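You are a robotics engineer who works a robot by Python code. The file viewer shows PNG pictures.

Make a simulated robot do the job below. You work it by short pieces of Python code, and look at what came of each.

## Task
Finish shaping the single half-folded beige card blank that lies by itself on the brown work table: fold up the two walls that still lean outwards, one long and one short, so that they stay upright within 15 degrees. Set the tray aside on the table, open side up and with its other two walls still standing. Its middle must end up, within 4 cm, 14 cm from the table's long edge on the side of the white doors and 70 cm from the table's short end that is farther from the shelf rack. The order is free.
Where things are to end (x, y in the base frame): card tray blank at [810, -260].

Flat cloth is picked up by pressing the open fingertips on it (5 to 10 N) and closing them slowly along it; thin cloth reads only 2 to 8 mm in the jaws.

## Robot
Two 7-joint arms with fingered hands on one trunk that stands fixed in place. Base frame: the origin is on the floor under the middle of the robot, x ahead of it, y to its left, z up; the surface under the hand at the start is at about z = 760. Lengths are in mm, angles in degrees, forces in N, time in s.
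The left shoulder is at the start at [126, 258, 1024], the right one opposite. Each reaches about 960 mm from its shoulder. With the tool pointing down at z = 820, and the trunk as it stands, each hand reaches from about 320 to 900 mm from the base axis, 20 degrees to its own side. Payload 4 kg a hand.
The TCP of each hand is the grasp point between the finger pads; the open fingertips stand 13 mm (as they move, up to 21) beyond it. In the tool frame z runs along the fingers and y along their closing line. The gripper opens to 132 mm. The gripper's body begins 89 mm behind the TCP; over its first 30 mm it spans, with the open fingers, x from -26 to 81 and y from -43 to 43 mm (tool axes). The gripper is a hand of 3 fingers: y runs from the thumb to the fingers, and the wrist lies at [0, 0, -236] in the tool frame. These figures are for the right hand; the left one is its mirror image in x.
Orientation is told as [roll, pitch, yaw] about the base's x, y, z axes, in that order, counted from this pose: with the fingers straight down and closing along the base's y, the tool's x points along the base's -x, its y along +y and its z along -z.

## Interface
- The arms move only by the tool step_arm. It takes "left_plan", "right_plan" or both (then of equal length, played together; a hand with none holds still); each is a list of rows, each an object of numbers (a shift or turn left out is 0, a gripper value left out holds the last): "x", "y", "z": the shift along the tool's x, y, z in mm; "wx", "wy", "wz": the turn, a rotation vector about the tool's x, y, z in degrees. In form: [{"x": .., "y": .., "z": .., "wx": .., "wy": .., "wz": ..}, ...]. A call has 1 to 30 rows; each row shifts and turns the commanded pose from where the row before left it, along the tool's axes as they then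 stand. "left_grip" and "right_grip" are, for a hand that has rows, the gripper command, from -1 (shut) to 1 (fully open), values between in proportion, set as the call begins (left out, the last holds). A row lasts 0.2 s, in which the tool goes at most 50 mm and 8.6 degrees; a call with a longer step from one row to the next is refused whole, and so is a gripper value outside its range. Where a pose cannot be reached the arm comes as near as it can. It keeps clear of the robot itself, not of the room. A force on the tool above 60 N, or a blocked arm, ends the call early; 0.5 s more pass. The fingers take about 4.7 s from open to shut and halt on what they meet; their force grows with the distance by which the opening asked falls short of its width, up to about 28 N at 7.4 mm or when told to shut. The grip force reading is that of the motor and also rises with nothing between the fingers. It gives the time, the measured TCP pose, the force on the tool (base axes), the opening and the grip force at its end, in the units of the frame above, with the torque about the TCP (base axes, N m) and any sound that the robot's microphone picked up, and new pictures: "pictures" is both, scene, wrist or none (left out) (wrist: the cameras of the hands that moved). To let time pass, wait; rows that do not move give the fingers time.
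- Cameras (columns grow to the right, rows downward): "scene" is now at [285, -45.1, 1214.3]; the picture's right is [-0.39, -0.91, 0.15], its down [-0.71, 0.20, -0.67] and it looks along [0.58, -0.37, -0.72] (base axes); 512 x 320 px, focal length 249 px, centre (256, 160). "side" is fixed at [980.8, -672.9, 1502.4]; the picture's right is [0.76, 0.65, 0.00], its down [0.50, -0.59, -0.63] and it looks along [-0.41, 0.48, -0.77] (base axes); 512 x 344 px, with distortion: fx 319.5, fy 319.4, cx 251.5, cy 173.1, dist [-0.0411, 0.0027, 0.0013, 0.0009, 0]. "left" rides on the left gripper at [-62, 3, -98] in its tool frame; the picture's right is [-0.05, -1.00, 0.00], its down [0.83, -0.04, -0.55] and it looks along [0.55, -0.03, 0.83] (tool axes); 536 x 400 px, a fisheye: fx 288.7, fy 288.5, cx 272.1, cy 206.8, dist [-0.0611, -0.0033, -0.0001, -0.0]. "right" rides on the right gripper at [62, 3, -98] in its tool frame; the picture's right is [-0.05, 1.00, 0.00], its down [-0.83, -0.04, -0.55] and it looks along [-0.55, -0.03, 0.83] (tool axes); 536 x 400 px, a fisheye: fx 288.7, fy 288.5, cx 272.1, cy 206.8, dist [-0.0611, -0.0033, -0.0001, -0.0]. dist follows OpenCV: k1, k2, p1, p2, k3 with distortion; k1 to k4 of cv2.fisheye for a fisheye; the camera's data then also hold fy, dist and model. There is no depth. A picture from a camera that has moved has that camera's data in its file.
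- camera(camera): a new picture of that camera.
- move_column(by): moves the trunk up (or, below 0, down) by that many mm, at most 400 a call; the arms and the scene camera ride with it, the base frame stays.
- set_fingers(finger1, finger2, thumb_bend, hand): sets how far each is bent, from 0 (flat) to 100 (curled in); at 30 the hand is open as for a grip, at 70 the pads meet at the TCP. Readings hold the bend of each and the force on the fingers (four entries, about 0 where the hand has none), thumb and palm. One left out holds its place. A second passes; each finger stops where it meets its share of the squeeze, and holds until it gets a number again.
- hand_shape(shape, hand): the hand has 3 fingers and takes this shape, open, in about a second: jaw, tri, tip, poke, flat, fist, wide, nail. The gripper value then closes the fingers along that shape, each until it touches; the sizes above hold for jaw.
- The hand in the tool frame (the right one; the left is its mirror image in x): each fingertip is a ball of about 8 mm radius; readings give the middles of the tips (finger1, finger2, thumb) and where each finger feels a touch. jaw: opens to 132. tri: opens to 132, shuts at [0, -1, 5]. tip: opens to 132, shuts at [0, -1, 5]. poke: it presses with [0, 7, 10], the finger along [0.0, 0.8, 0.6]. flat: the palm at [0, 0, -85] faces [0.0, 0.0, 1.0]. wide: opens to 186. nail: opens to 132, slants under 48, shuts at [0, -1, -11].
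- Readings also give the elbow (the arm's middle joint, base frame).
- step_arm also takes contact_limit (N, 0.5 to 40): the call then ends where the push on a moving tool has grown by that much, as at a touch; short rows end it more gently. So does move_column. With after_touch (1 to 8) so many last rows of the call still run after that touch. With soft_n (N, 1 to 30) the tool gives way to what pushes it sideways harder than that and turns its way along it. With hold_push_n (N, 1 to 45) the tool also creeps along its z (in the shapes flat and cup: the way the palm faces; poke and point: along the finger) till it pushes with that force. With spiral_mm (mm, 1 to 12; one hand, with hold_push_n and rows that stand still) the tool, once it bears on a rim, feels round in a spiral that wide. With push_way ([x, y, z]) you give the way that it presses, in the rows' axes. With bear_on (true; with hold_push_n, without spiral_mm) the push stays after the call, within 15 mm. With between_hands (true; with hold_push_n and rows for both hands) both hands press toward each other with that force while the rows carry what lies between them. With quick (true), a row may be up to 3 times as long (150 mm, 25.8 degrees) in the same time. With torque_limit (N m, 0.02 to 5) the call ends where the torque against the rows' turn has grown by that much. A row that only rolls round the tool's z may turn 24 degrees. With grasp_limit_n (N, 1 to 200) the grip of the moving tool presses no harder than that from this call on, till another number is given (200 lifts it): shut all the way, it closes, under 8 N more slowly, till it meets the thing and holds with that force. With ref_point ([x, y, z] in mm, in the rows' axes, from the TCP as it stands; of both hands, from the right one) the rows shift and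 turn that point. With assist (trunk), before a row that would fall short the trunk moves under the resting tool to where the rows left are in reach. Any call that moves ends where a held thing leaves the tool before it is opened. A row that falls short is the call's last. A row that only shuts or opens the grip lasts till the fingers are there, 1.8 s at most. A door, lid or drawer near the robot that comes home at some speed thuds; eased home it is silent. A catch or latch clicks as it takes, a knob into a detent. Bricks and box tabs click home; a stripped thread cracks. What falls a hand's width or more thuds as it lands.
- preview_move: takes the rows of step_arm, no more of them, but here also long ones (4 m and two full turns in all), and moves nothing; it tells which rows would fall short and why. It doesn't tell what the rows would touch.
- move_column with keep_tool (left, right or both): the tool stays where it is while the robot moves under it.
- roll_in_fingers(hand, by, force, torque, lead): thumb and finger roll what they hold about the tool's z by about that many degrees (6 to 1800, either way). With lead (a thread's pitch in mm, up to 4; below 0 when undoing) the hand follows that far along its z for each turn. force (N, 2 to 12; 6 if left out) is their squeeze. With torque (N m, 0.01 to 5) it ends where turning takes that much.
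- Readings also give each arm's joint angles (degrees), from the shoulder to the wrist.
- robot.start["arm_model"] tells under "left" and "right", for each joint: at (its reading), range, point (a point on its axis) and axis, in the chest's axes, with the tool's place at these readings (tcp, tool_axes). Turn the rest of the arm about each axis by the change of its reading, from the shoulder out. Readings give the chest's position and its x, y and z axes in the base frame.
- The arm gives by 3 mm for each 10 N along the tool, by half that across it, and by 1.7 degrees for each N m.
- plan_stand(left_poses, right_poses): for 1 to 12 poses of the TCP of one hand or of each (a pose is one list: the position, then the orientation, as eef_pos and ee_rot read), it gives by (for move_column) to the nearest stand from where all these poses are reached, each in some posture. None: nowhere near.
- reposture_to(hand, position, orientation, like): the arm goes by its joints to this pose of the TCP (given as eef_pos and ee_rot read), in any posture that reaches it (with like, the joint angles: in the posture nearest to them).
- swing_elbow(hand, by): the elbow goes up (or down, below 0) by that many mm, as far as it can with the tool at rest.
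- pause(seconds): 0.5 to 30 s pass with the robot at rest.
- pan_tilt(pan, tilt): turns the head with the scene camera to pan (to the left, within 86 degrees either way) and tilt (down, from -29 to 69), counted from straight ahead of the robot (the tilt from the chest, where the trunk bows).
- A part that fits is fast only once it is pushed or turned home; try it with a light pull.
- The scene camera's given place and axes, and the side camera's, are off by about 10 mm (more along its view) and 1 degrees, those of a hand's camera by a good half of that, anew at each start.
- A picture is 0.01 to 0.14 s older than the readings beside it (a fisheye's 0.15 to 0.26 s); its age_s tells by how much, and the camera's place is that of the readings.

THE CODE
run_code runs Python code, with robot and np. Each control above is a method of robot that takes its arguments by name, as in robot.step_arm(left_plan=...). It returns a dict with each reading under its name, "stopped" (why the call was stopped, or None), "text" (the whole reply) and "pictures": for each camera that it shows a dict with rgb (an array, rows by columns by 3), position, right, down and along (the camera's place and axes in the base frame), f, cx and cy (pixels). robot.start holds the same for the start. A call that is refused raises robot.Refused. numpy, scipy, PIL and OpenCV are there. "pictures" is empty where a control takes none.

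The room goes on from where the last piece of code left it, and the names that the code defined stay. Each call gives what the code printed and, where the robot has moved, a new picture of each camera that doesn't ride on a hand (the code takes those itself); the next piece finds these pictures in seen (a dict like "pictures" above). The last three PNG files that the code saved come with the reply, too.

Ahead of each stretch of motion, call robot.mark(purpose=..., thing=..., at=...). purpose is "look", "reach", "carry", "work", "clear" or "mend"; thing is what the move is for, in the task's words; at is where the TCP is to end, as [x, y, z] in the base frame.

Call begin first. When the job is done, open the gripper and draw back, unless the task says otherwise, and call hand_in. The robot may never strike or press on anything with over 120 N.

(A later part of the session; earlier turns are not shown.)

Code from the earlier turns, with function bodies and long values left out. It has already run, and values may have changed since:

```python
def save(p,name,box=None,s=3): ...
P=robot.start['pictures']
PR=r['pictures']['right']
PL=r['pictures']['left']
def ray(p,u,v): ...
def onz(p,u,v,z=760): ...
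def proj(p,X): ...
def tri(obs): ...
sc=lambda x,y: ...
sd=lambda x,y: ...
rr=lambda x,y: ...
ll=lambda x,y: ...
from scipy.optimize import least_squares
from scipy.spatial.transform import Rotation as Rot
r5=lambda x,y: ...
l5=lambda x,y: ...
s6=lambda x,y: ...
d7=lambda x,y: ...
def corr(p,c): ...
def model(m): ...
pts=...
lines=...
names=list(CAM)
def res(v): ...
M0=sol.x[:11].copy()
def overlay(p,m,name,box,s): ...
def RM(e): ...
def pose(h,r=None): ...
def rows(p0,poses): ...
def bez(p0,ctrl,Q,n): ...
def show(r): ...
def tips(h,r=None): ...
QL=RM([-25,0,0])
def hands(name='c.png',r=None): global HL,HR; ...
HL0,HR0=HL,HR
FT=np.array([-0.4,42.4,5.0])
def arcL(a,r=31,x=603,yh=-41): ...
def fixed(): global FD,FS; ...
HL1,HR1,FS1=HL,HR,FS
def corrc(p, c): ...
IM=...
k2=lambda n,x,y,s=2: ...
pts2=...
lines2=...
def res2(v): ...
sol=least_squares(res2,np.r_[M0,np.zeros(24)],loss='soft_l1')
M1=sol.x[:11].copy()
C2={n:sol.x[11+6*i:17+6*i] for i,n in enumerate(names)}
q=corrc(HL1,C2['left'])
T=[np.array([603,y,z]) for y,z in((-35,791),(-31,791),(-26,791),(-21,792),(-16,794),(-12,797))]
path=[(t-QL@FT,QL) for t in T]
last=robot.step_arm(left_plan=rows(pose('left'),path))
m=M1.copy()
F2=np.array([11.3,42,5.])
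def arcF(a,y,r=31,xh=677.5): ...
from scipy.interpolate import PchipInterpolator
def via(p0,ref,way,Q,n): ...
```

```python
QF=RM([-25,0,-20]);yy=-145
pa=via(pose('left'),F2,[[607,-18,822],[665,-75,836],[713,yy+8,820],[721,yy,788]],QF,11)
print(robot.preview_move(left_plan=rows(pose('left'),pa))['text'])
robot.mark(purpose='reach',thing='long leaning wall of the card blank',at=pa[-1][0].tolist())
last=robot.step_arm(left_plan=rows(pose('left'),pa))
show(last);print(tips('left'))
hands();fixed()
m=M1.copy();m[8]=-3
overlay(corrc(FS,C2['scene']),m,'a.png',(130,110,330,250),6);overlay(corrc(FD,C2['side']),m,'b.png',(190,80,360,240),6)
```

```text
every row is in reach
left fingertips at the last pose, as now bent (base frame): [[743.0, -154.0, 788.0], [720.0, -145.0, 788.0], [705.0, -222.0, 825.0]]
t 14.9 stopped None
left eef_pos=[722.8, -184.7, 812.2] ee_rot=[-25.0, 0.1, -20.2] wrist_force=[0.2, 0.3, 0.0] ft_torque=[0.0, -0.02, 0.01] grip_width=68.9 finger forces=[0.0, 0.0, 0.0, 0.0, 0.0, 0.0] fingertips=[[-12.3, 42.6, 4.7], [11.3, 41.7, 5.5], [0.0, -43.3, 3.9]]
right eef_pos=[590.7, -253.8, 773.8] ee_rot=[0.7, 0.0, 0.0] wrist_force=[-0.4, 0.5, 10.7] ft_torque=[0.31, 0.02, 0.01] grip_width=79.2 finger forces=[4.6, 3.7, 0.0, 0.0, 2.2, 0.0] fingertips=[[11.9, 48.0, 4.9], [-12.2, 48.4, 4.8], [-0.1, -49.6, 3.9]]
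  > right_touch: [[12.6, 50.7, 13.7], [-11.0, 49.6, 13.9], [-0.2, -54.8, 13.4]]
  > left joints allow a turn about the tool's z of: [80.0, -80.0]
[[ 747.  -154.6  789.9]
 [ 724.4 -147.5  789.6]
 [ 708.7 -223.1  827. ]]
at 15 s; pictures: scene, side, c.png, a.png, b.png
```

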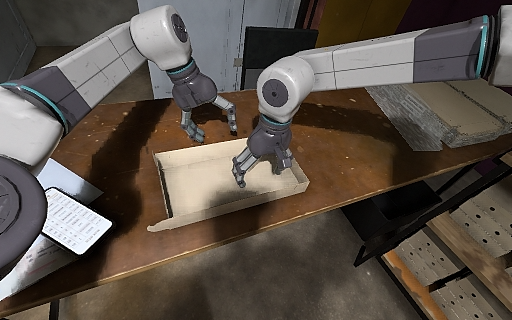

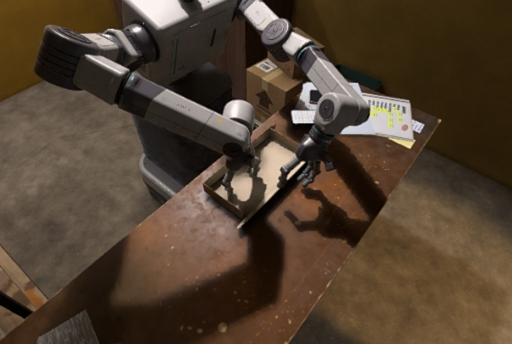

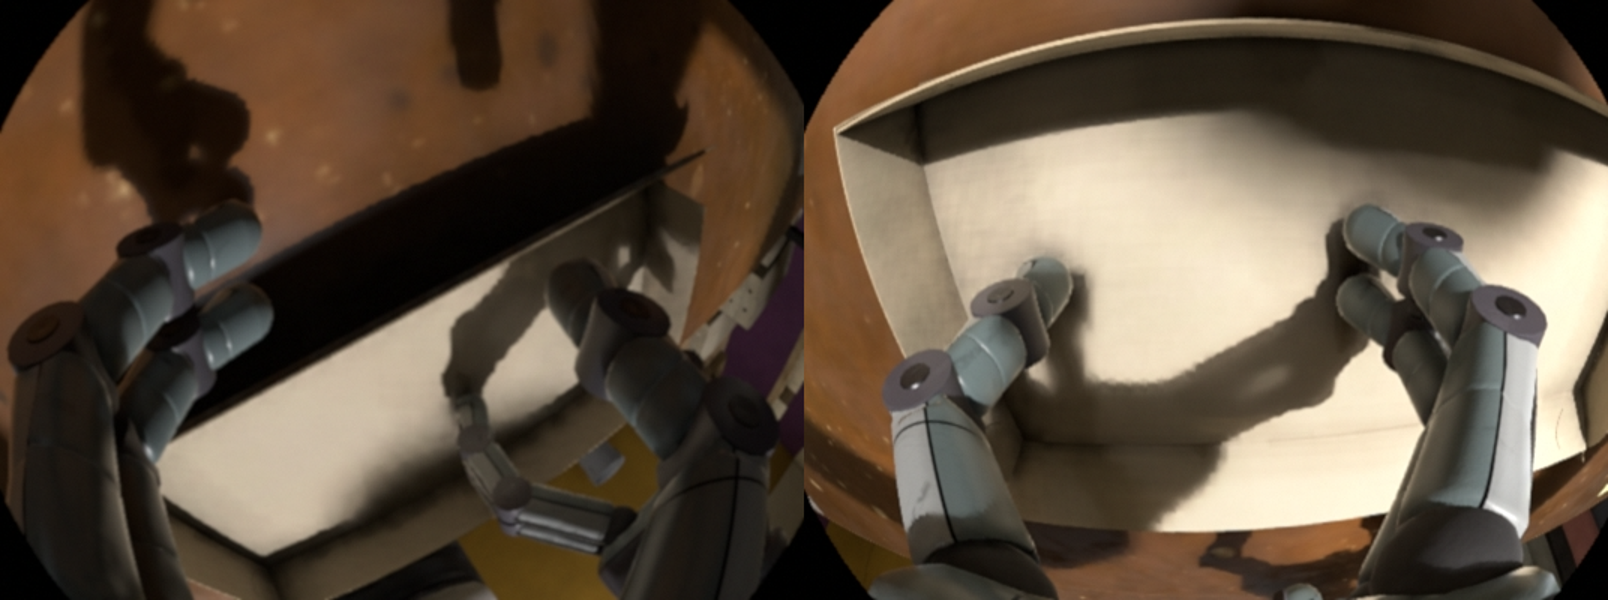

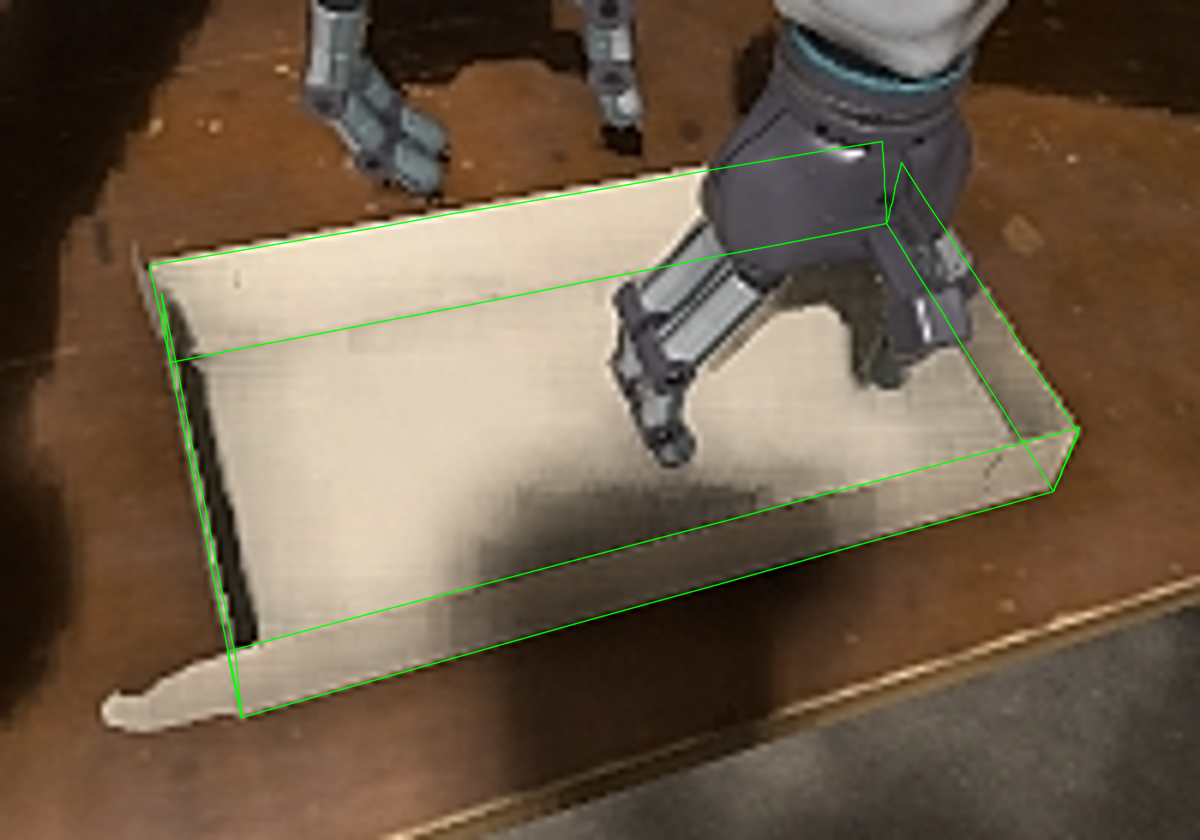

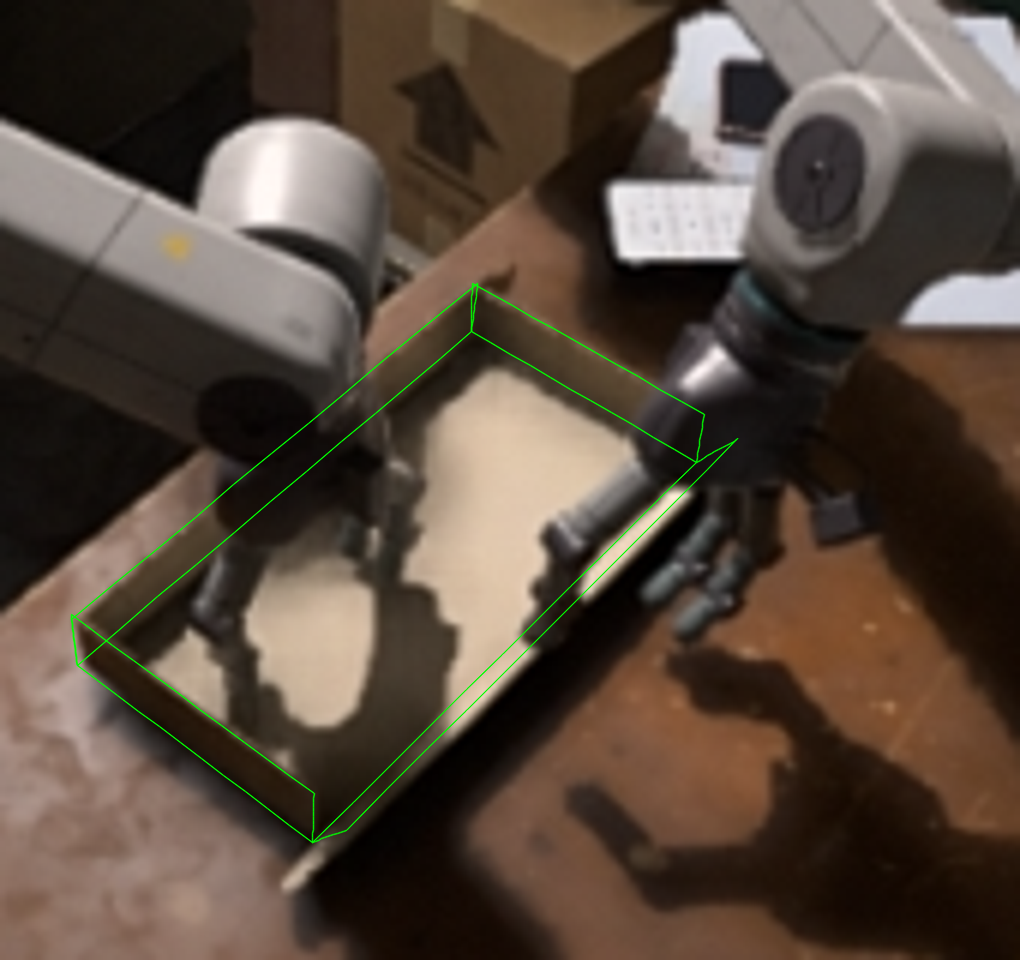

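```python
robot.mark(purpose='work',thing='card tray blank: hold its floor down',at=last['right_eef_pos'])
last=robot.step_arm(right_plan=[dict(z=0)]*3,hold_push_n=20,bear_on=True)
show(last)
T=[np.array([718,yy,783.]),np.array([712,yy,780.5])]+[arcF(a,yy,r=r) for a,r in ((40,33),(32,33),(24,32),(16,32),(8,31),(0,31),(-8,31),(-15,31),(-20,31),(-20,31),(-20,31))]
path=[(t-QF@F2,QF) for t in T]
robot.mark(purpose='work',thing='long leaning wall of the card blank: fold up',at=path[-1][0].tolist())
last=robot.step_arm(left_plan=rows(pose('left'),path),contact_limit=14)
show(last);print(tips('left'))
hands();fixed()
m=M1.copy();m[8]=-3;m[7]=-15
overlay(corrc(FS,C2['scene']),m,'a.png',(130,110,330,250),6);overlay(corrc(FD,C2['side']),m,'b.png',(190,80,360,240),6)
```

```text
t 15.8 stopped None
left eef_pos=[721.1, -183.6, 811.0] ee_rot=[-25.0, 0.0, -20.1] wrist_force=[-0.2, -0.6, -0.6] ft_torque=[0.03, 0.0, -0.01] grip_width=68.9 finger forces=[0.0, 0.0, 0.1, 0.0, 0.0, 0.1] fingertips=[[-12.3, 42.6, 4.7], [11.3, 41.7, 5.5], [0.0, -43.3, 3.9]]
right eef_pos=[591.7, -252.8, 773.9] ee_rot=[0.4, 0.0, 0.0] wrist_force=[-2.4, -0.4, 21.0] ft_torque=[0.13, 0.07, 0.04] grip_width=79.2 finger forces=[6.9, 5.5, 0.0, 0.1, 8.9, 0.0] fingertips=[[11.7, 46.6, 4.7], [-11.9, 46.7, 4.5], [-0.1, -49.6, 3.9]]
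  > left_mean force: [-0.04, -0.18, -0.34]
  > right_mean force: [-2.02, -0.18, 17.34]
  > right_touch: [[11.9, 48.3, 14.4], [-11.3, 48.3, 14.0], [1.0, -54.5, 13.0]]
  > right joints allow a turn about the tool's z of: [50.0, -300.0]
t 19.1 stopped None
left eef_pos=[675.1, -181.5, 815.0] ee_rot=[-24.8, -0.6, -20.5] wrist_force=[8.5, 0.4, 1.6] ft_torque=[0.01, -0.22, -0.4] grip_width=71.2 finger forces=[0.1, 9.5, 0.1, 0.1, 0.0, 0.0] fingertips=[[-12.3, 42.6, 4.7], [11.8, 46.2, 6.0], [0.0, -43.3, 3.9]]
right eef_pos=[590.2, -252.8, 774.9] ee_rot=[0.7, 0.1, 0.4] wrist_force=[-5.4, -1.2, 21.1] ft_torque=[0.21, 0.12, 0.16] grip_width=80.2 finger forces=[7.6, 5.4, 0.1, 0.0, 8.1, 0.0] fingertips=[[11.7, 46.6, 4.7], [-12.8, 47.6, 5.2], [-0.1, -49.6, 3.9]]
  > left_mean force: [8.71, 0.03, 0.67]
  > left_touch: [-, [17.0, 43.1, 7.7], -]
  > right_mean force: [-5.15, -1.78, 20.62]
  > right_touch: [[10.9, 50.0, 14.2], [-12.6, 51.2, 14.8], [-0.1, -53.7, 12.4]]
  > left joints allow a turn about the tool's z of: [100.0, -250.0]
  > heard: thud
[[ 699.7 -151.5  793. ]
 [ 678.1 -140.5  790.1]
 [ 660.6 -219.8  829.6]]
at 19 s; pictures: scene, side, c.png, a.png, b.png
```

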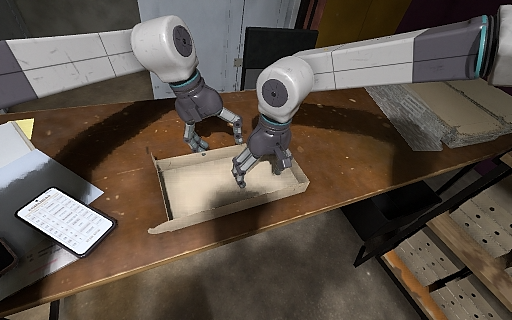

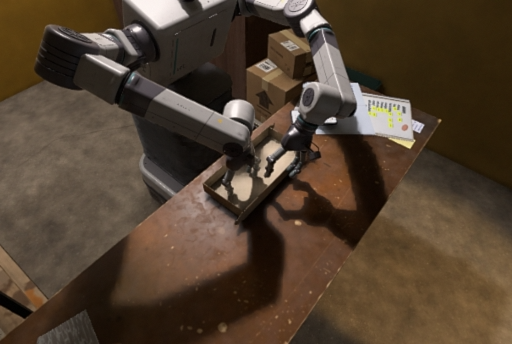

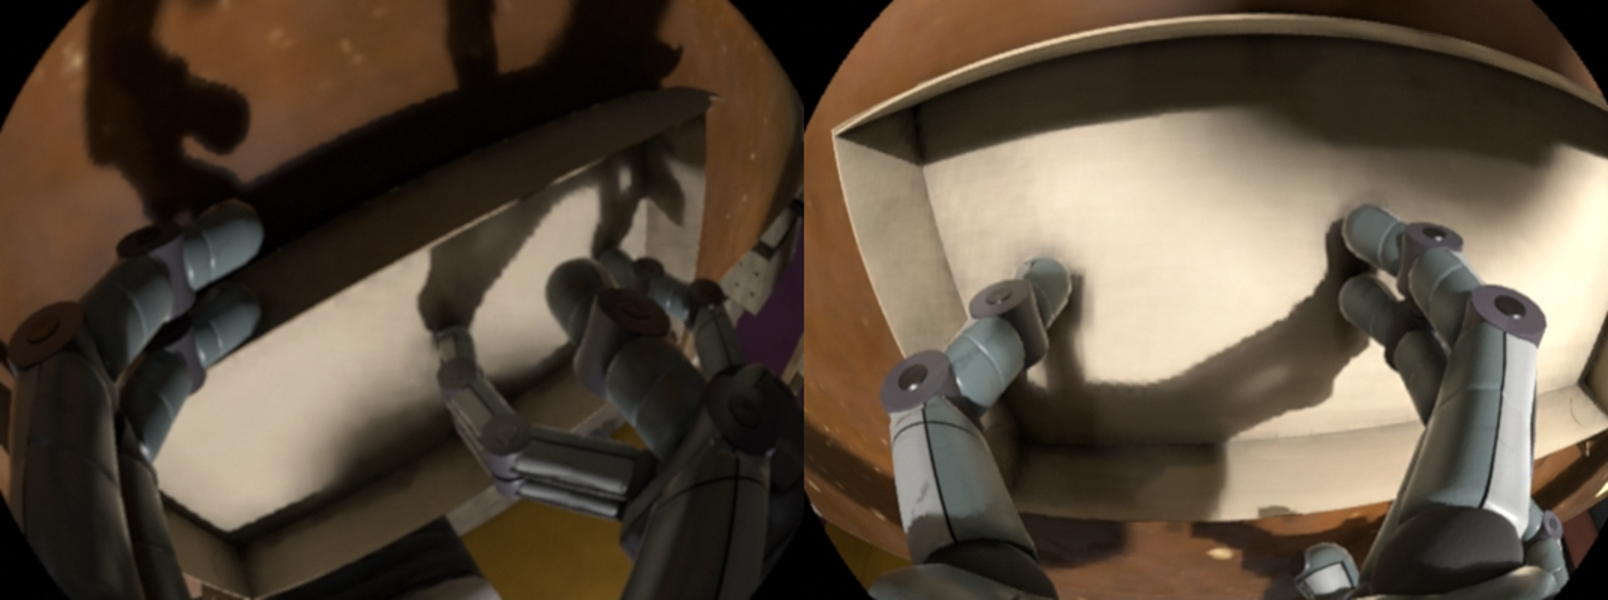

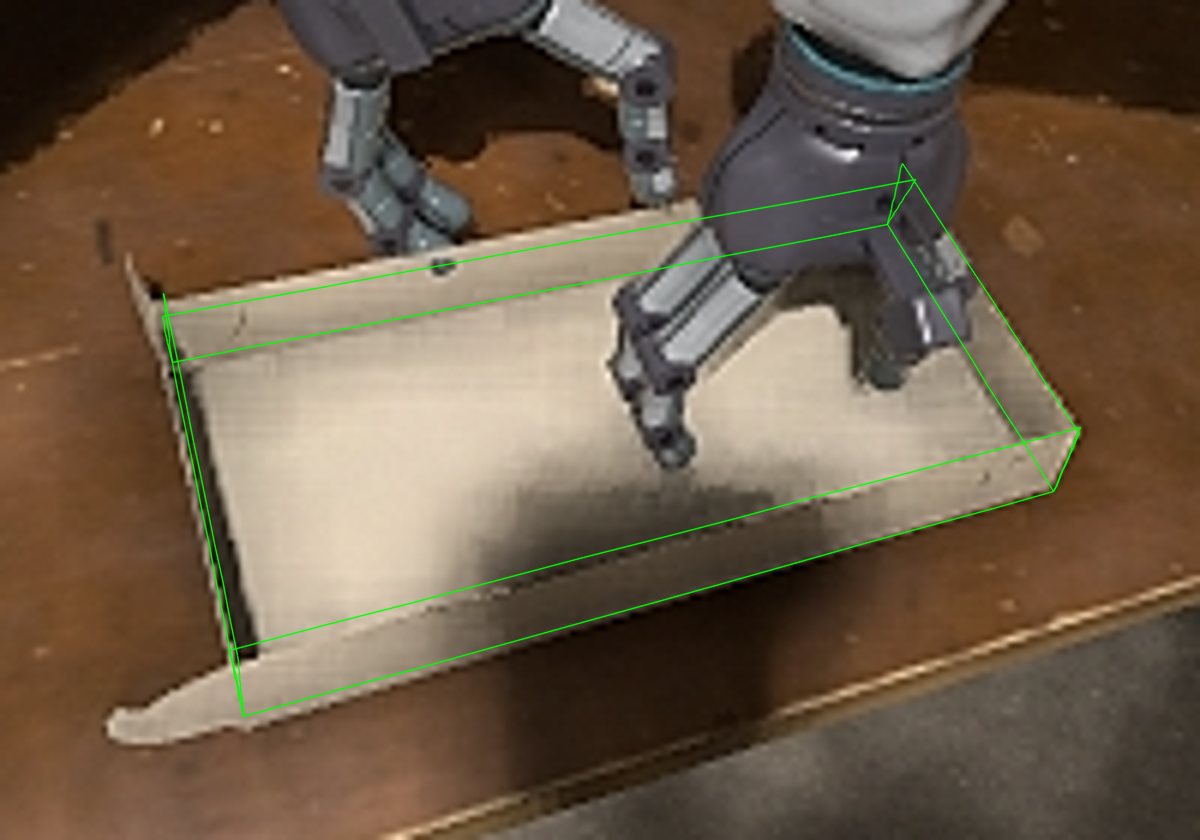

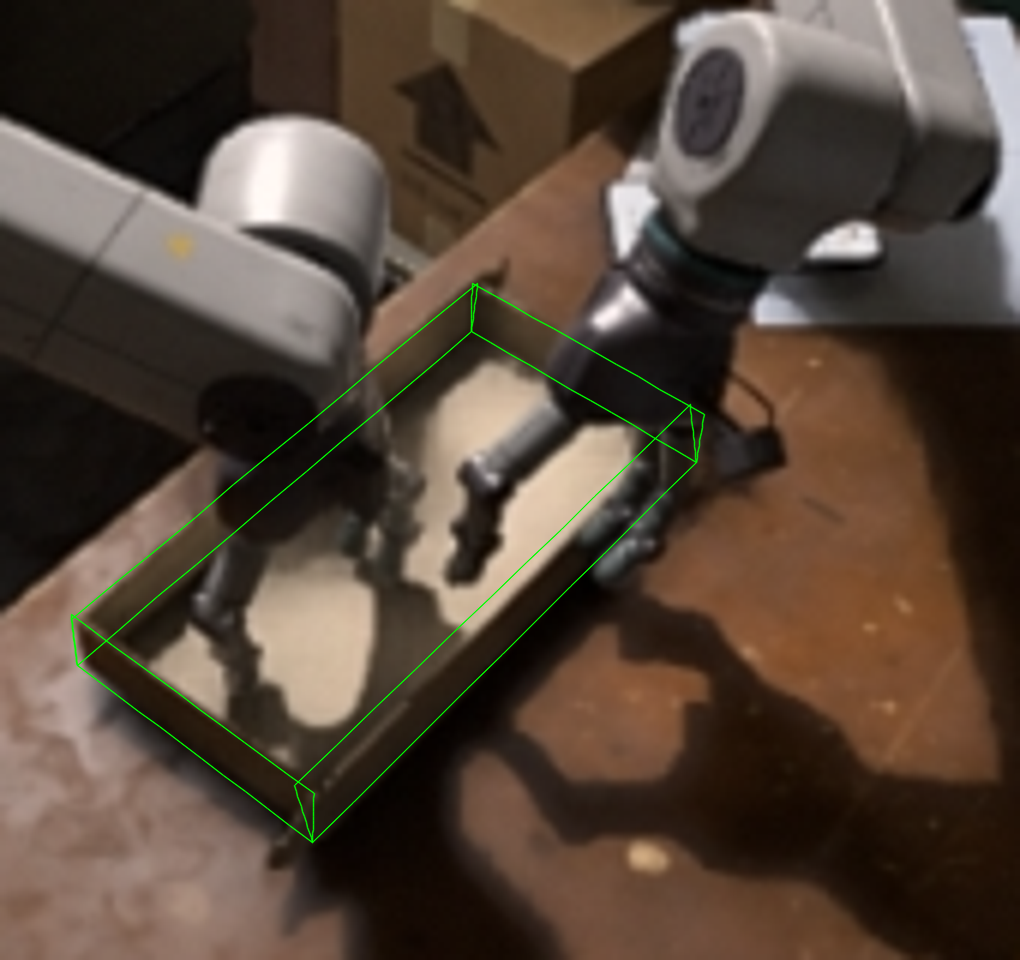

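```python
p,R=pose('left')
path=[(p+np.array(d),R) for d in ([-2.5,0,.7],[-5,0,1.3],[-7.5,0,1.7],[-10,0,2],[-10,0,2],[-10,0,2])]
robot.mark(purpose='work',thing='long leaning wall of the card blank: fold up',at=path[-1][0].tolist())
last=robot.step_arm(left_plan=rows((p,R),path),contact_limit=5)
show(last);print(tips('left'))
hands();fixed()
m=M1.copy();m[8]=-3;m[7]=-15;m[0]-=1.5;m[2]+=.7
overlay(corrc(FS,C2['scene']),m,'a.png',(130,110,330,250),6);overlay(corrc(FD,C2['side']),m,'b.png',(190,80,360,240),6)
```

```text
t 20.7 stopped stopped in row 5 (left hand): the force on the tool changed by as much as was asked; the commanded pose now lies on the row's line, as far along as the tool got
left eef_pos=[669.0, -178.9, 815.7] ee_rot=[-24.4, -1.0, -21.0] wrist_force=[5.2, 2.1, -2.5] ft_torque=[0.02, -0.11, -0.2] grip_width=68.0 finger forces=[0.0, 5.3, 0.0, 0.0, 0.0, 0.0] fingertips=[[-12.3, 42.6, 4.7], [11.9, 40.1, 5.5], [0.0, -43.3, 3.9]]
right eef_pos=[589.9, -253.1, 774.9] ee_rot=[0.8, 0.0, 0.3] wrist_force=[-4.7, -1.3, 20.7] ft_torque=[0.31, 0.08, 0.12] grip_width=79.1 finger forces=[6.3, 7.0, 0.1, 0.0, 6.7, 0.0] fingertips=[[11.7, 46.6, 4.7], [-12.8, 47.6, 5.2], [0.0, -48.1, 4.1]]
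  > left_touch: [-, [17.4, 38.0, 5.7], -]
  > right_touch: [[12.5, 49.3, 14.4], [-12.1, 50.5, 14.1], [-0.8, -53.8, 12.3]]
  > left joints allow a turn about the tool's z of: [100.0, -250.0]
  > stopped in row 5 (left hand): the force on the tool changed by as much as was asked; the commanded pose now lies on the row's line, as far along as the tool got
[[ 694.  -149.   794. ]
 [ 670.5 -142.8  793.9]
 [ 654.1 -217.1  830. ]]
at 21 s; pictures: scene, side, c.png, a.png, b.png
```

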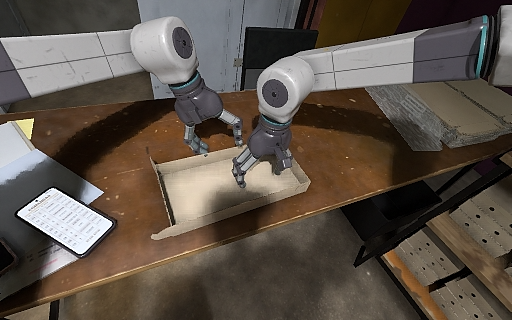

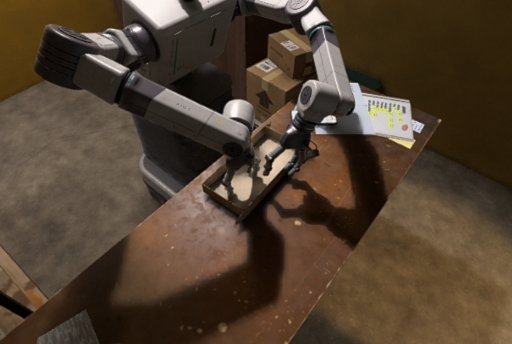

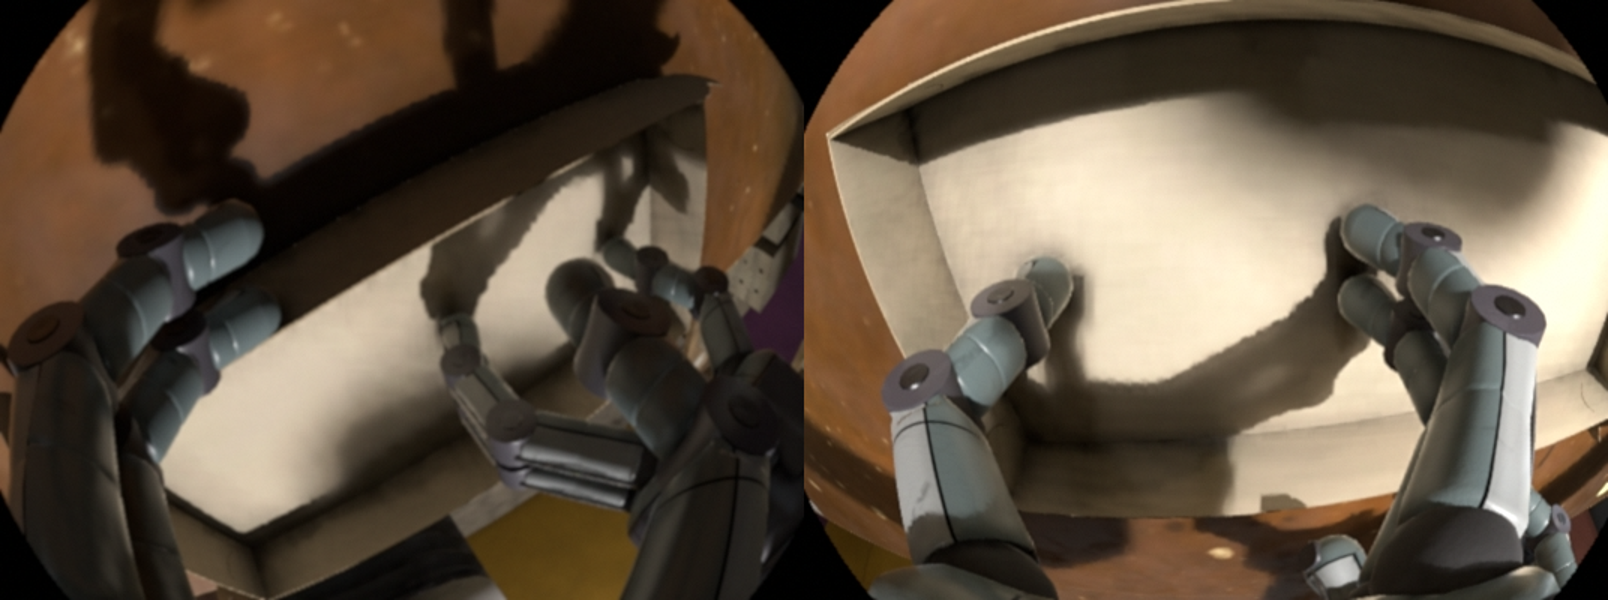

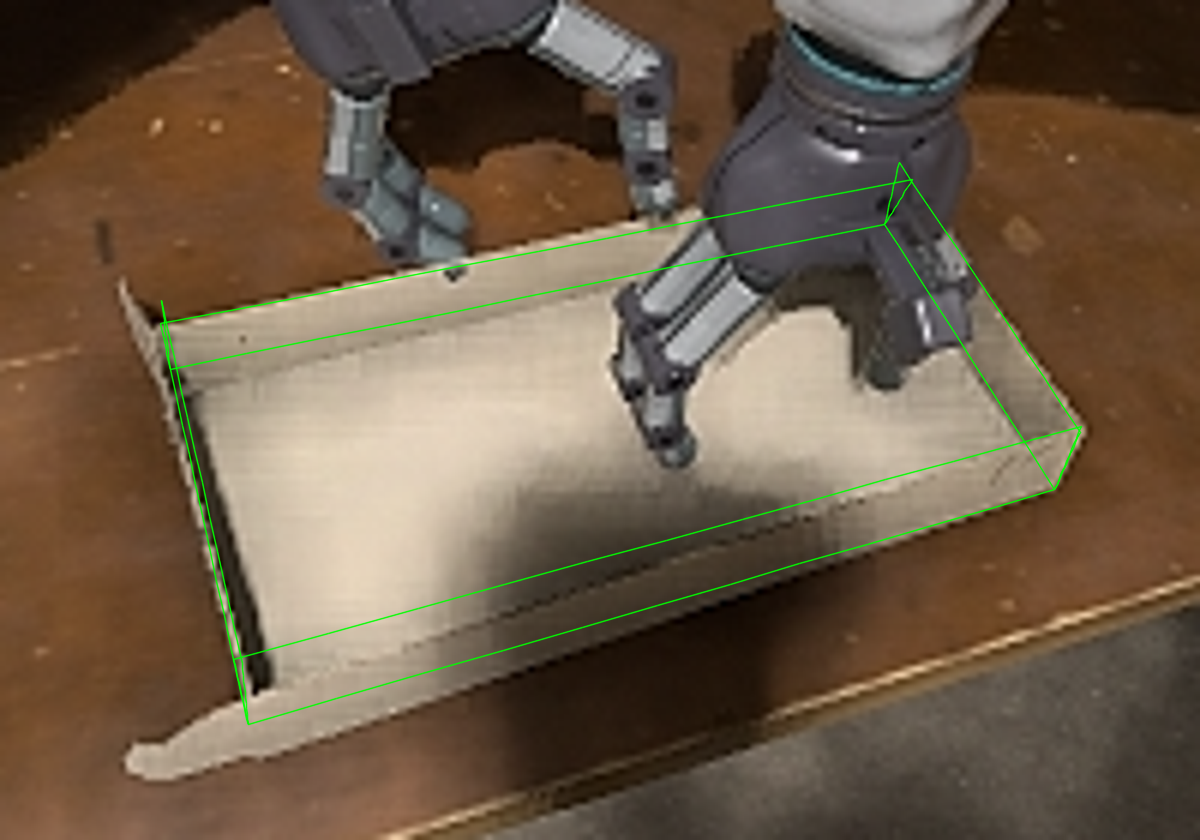

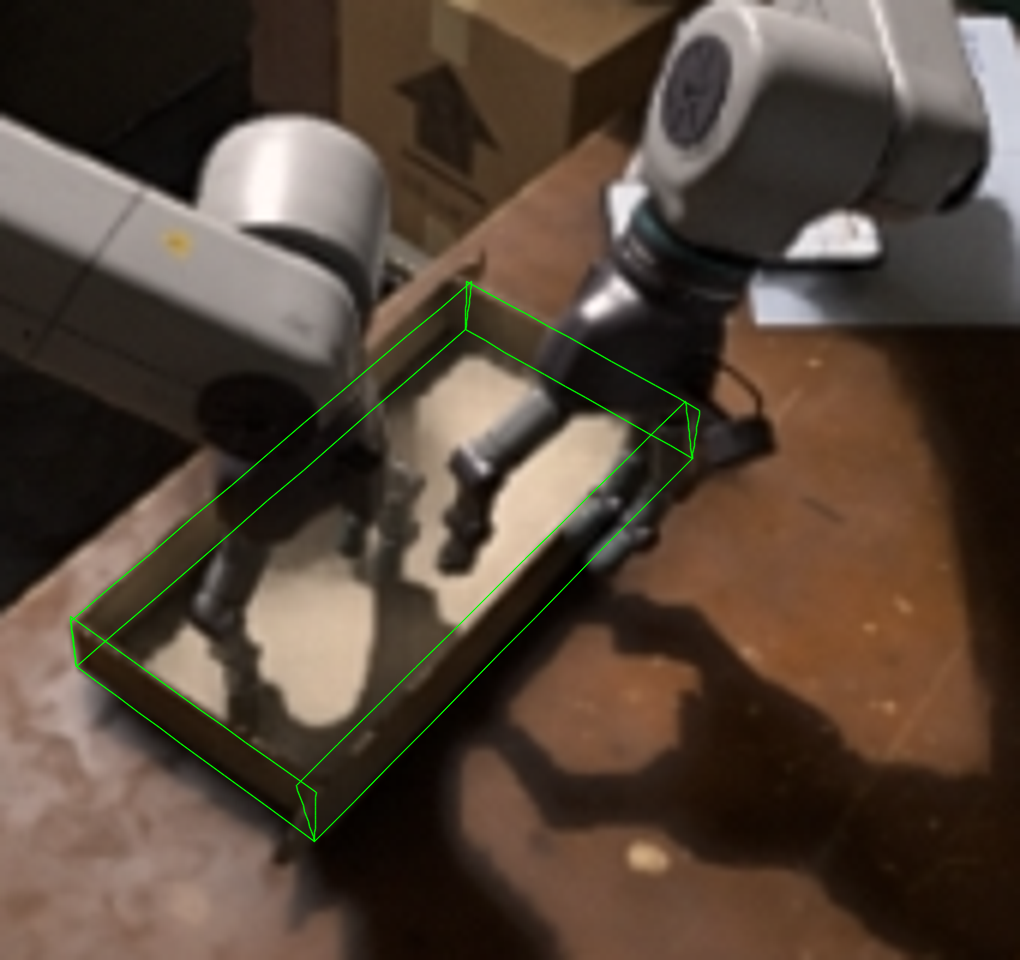

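```python
def avg(cam,n=6):
    ps=[robot.camera(camera=cam)['pictures'][cam] for _ in range(n)]
    q=dict(ps[-1]);q['rgb']=np.mean([np.array(p['rgb'],float) for p in ps],0);return q
def gam(p,g=.55):
    q=dict(p);q['rgb']=255*(np.array(p['rgb'],float)/255)**g;return q
A={c:avg(c) for c in names}
save(gam(A['left'],.5),'a.png',(0,0,536,400),3)
save(gam(A['side'],.5),'b.png',(190,110,340,240),8)
save(A['scene'],'c.png',(130,130,330,250),7)
```

```text
at 21 s; pictures: a.png, b.png, c.png
```

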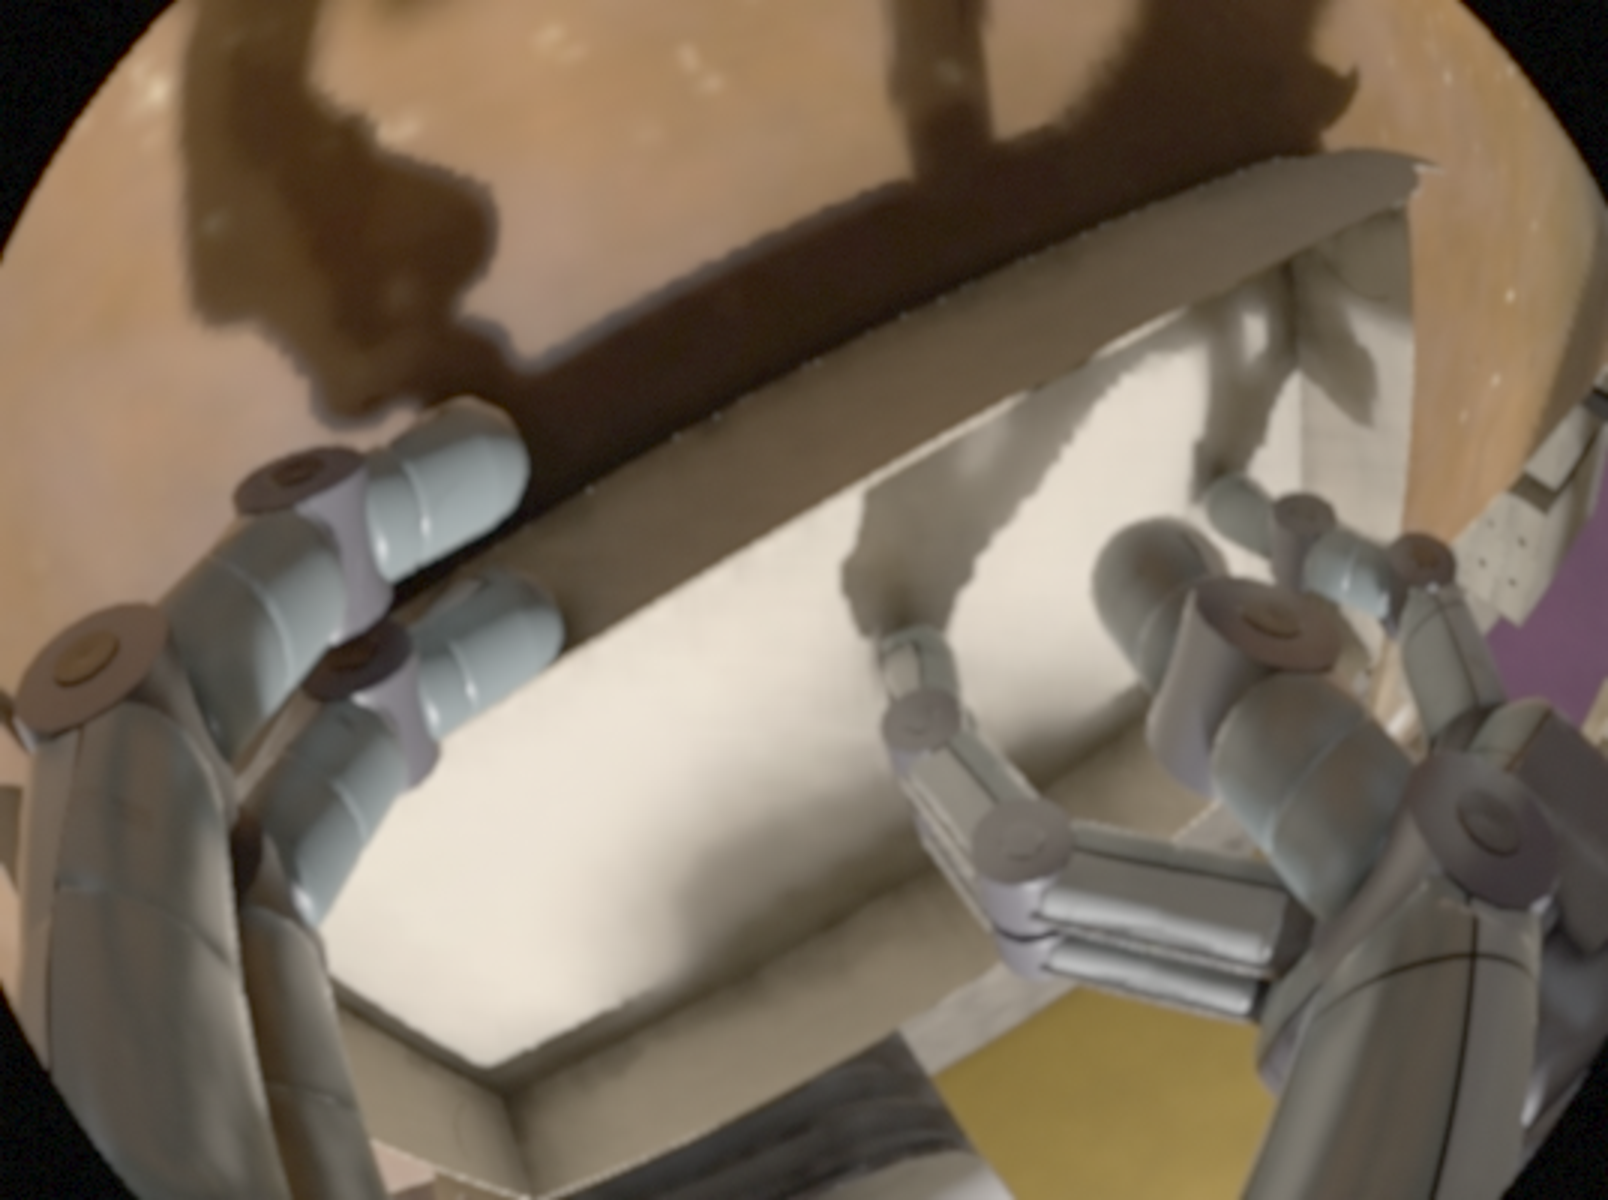

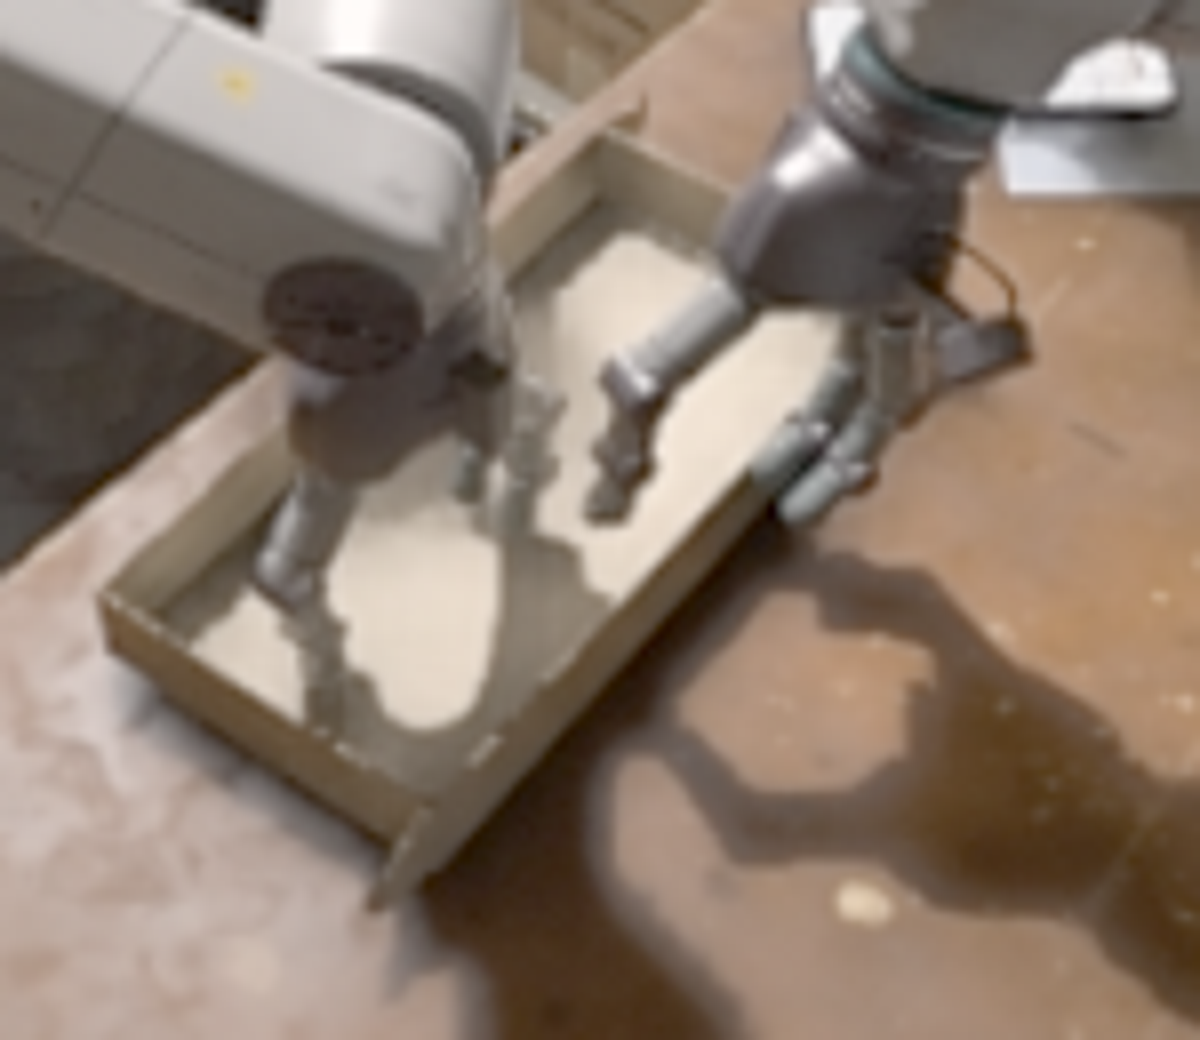

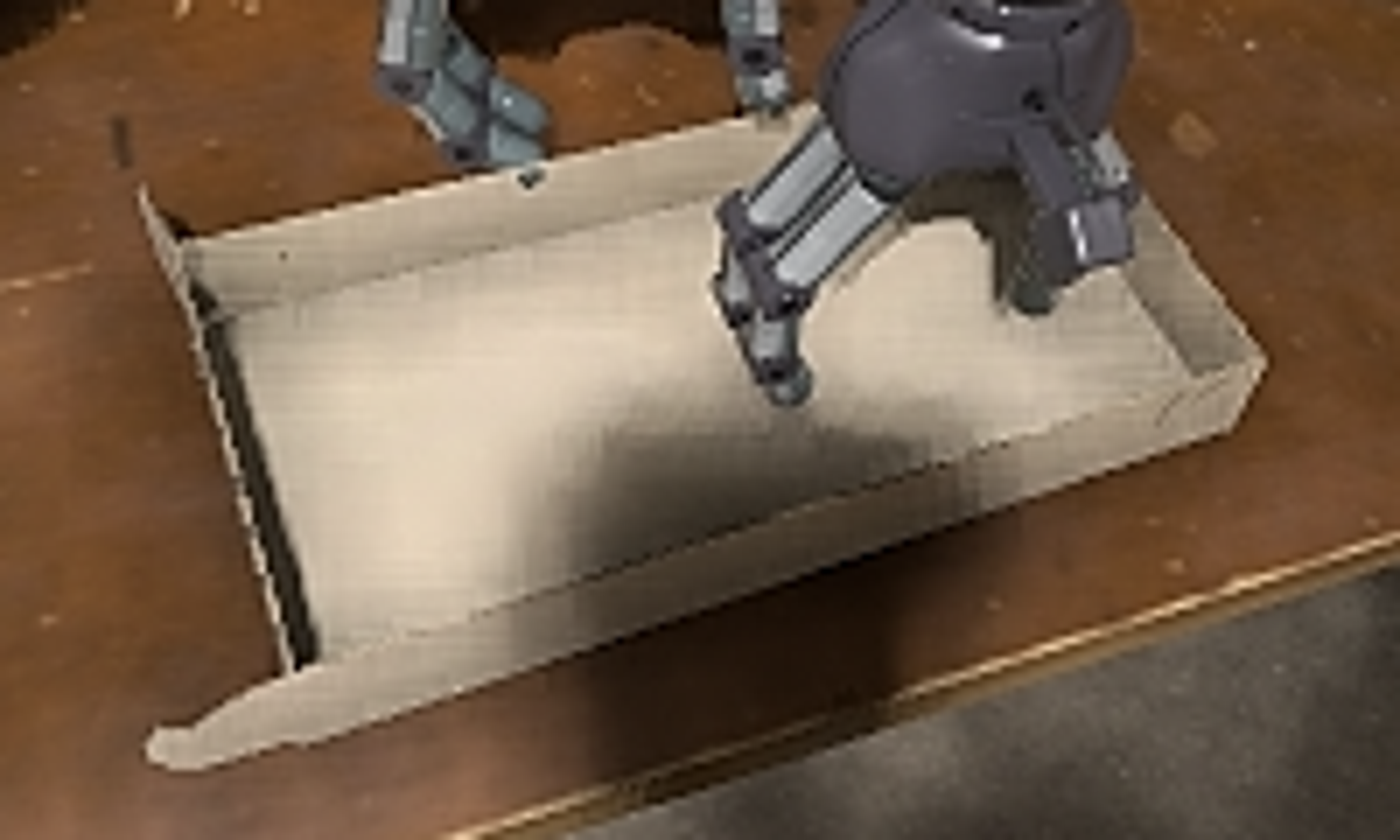

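```python
def crop(n,x0,y0,s): return lambda x,y:(n,x0+(x+.5)/s-.5,y0+(y+.5)/s-.5)
l3=crop('left',0,0,3);d8=crop('side',190,110,8);s7=crop('scene',130,130,7)
r15=lambda x,y:crop('right',0,0,1.5)(x-804,y)
def fit(A,pts,lines,m0):
    def f(v):
        M=model(v[:11]); c={n:v[11+6*i:17+6*i] for i,n in enumerate(names)}
        C={n:corrc(A[n],c[n]+C2[n]*(.3 if n=='left' else 1)) for n in A};e=[]
        for k,(n,u,w) in pts: e+=list((proj(C[n],M[k])[0]-[u,w])/.9)
        for (a,b),(n,u,w) in lines:
            o,d=ray(C[n],u,w); N=np.cross(M[a]-o,M[b]-o);N/=np.linalg.norm(N); e.append(N@d*C[n]['f']/.7)
        for n in names: e+=list(c[n][:3]/3)+list(c[n][3:]/.5)
        e+=[(v[3]-152.5)/1,(v[4]-306)/2,(v[5]-38.7)/1,(v[10]-760)/1]+list((v[6:10]-m0[6:10])/30)
        return np.array(e)
    s=least_squares(f,np.r_[m0,np.zeros(24)],loss='soft_l1')
    sd_=np.sqrt(np.diag(np.linalg.inv(s.jac.T@s.jac)))[:11]
    print('cx cy yaw W L H aN aF aL aR z\n',s.x[:11],'\n+-',sd_,'maxres',np.abs(s.fun).max());return s.x
F=('Fl','Fr');f_=('fl','fr');N=('Nl','Nr');n_=('nl','nr');L_=('Ln','Lf');l_=('nl','fl');Rr=('Rn','Rf');r_=('nr','fr')
x=fit(A,[('Nr',s7(1267,362)),('nr',s7(1234,429)),('Fl',s7(180,242)),('fl',s7(203,323)),('Nr',d8(100,597)),('nr',d8(108,648)),('fr',d8(432,875)),('nl',d8(600,200)),('Ln',d8(600,130)),('nl',l3(512,1105)),('Ln',l3(535,1197)),('Nr',r15(828,137))],
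[(F,s7(400,195)),(F,s7(700,127)),(f_,s7(400,275)),(f_,s7(680,204)),(n_,s7(600,648)),(N,s7(600,574)),(F,l3(600,627)),(F,l3(830,497)),(F,l3(1150,323)),(f_,l3(590,488)),(f_,l3(905,316)),(f_,l3(1140,208)),(F,d8(620,602)),(F,d8(740,470)),(f_,d8(600,675)),(F,r15(1200,516)),(f_,r15(1280,433)),(N,r15(1280,19)),(Rr,l3(1413,380)),(r_,l3(1300,420)),(Rr,d8(340,747)),(r_,d8(300,785)),(L_,s7(255,530))],M1*[1,1,1,1,1,1,1,0,0,1,1])
```

```text
cx cy yaw W L H aN aF aL aR z
 [ 595.3 -188.     2.3  152.8  305.    38.6   -2.5   -0.8    2.6    2.4
  759.9] 
+- [2.8 3.  0.4 0.9 1.6 0.6 2.7 0.9 2.2 3.2 1. ] maxres 3.505176257370661
at 21 s; pictures: none, as the robot has not moved
```

```python
M2=x[:11].copy()
p,R=pose('left')
path=[(p+np.array(d),R) for d in ([2,0,0],[5,0,0],[9,0,0],[14,0,0],[18,0,0])]
robot.mark(purpose='clear',thing='long wall of the card blank',at=path[-1][0].tolist())
last=robot.step_arm(left_plan=rows((p,R),path))
show(last);print(tips('left'))
A0=A;A={c:avg(c,4) for c in names}
save(gam(A['left'],.5),'a.png',(0,0,536,400),3)
save(gam(A['side'],.5),'b.png',(190,110,340,240),8)
save(A['scene'],'c.png',(130,130,330,250),7)
```

```text
t 22.2 stopped None
left eef_pos=[684.2, -181.2, 815.9] ee_rot=[-24.6, -0.6, -20.7] wrist_force=[0.3, 0.4, 0.2] ft_torque=[-0.02, 0.01, 0.01] grip_width=69.1 finger forces=[0.0, 0.0, 0.0, 0.1, 0.0, 0.1] fingertips=[[-12.3, 42.6, 4.7], [12.0, 41.9, 5.8], [0.0, -43.3, 3.9]]
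right eef_pos=[590.1, -252.7, 775.0] ee_rot=[0.7, 0.0, 0.3] wrist_force=[-3.9, -0.7, 20.4] ft_torque=[0.17, 0.07, 0.08] grip_width=79.4 finger forces=[8.1, 4.6, 0.0, 0.0, 7.4, 0.1] fingertips=[[11.7, 46.6, 4.7], [-12.8, 47.6, 5.2], [0.0, -48.1, 4.1]]
  > right_touch: [[11.8, 48.5, 14.4], [-12.0, 50.5, 14.3], [0.0, -54.0, 13.4]]
  > left joints allow a turn about the tool's z of: [100.0, -250.0]
[[ 708.9 -151.2  794. ]
 [ 685.8 -143.7  793.1]
 [ 669.6 -219.5  830.4]]
at 22 s; pictures: scene, side, a.png, b.png, c.png
```

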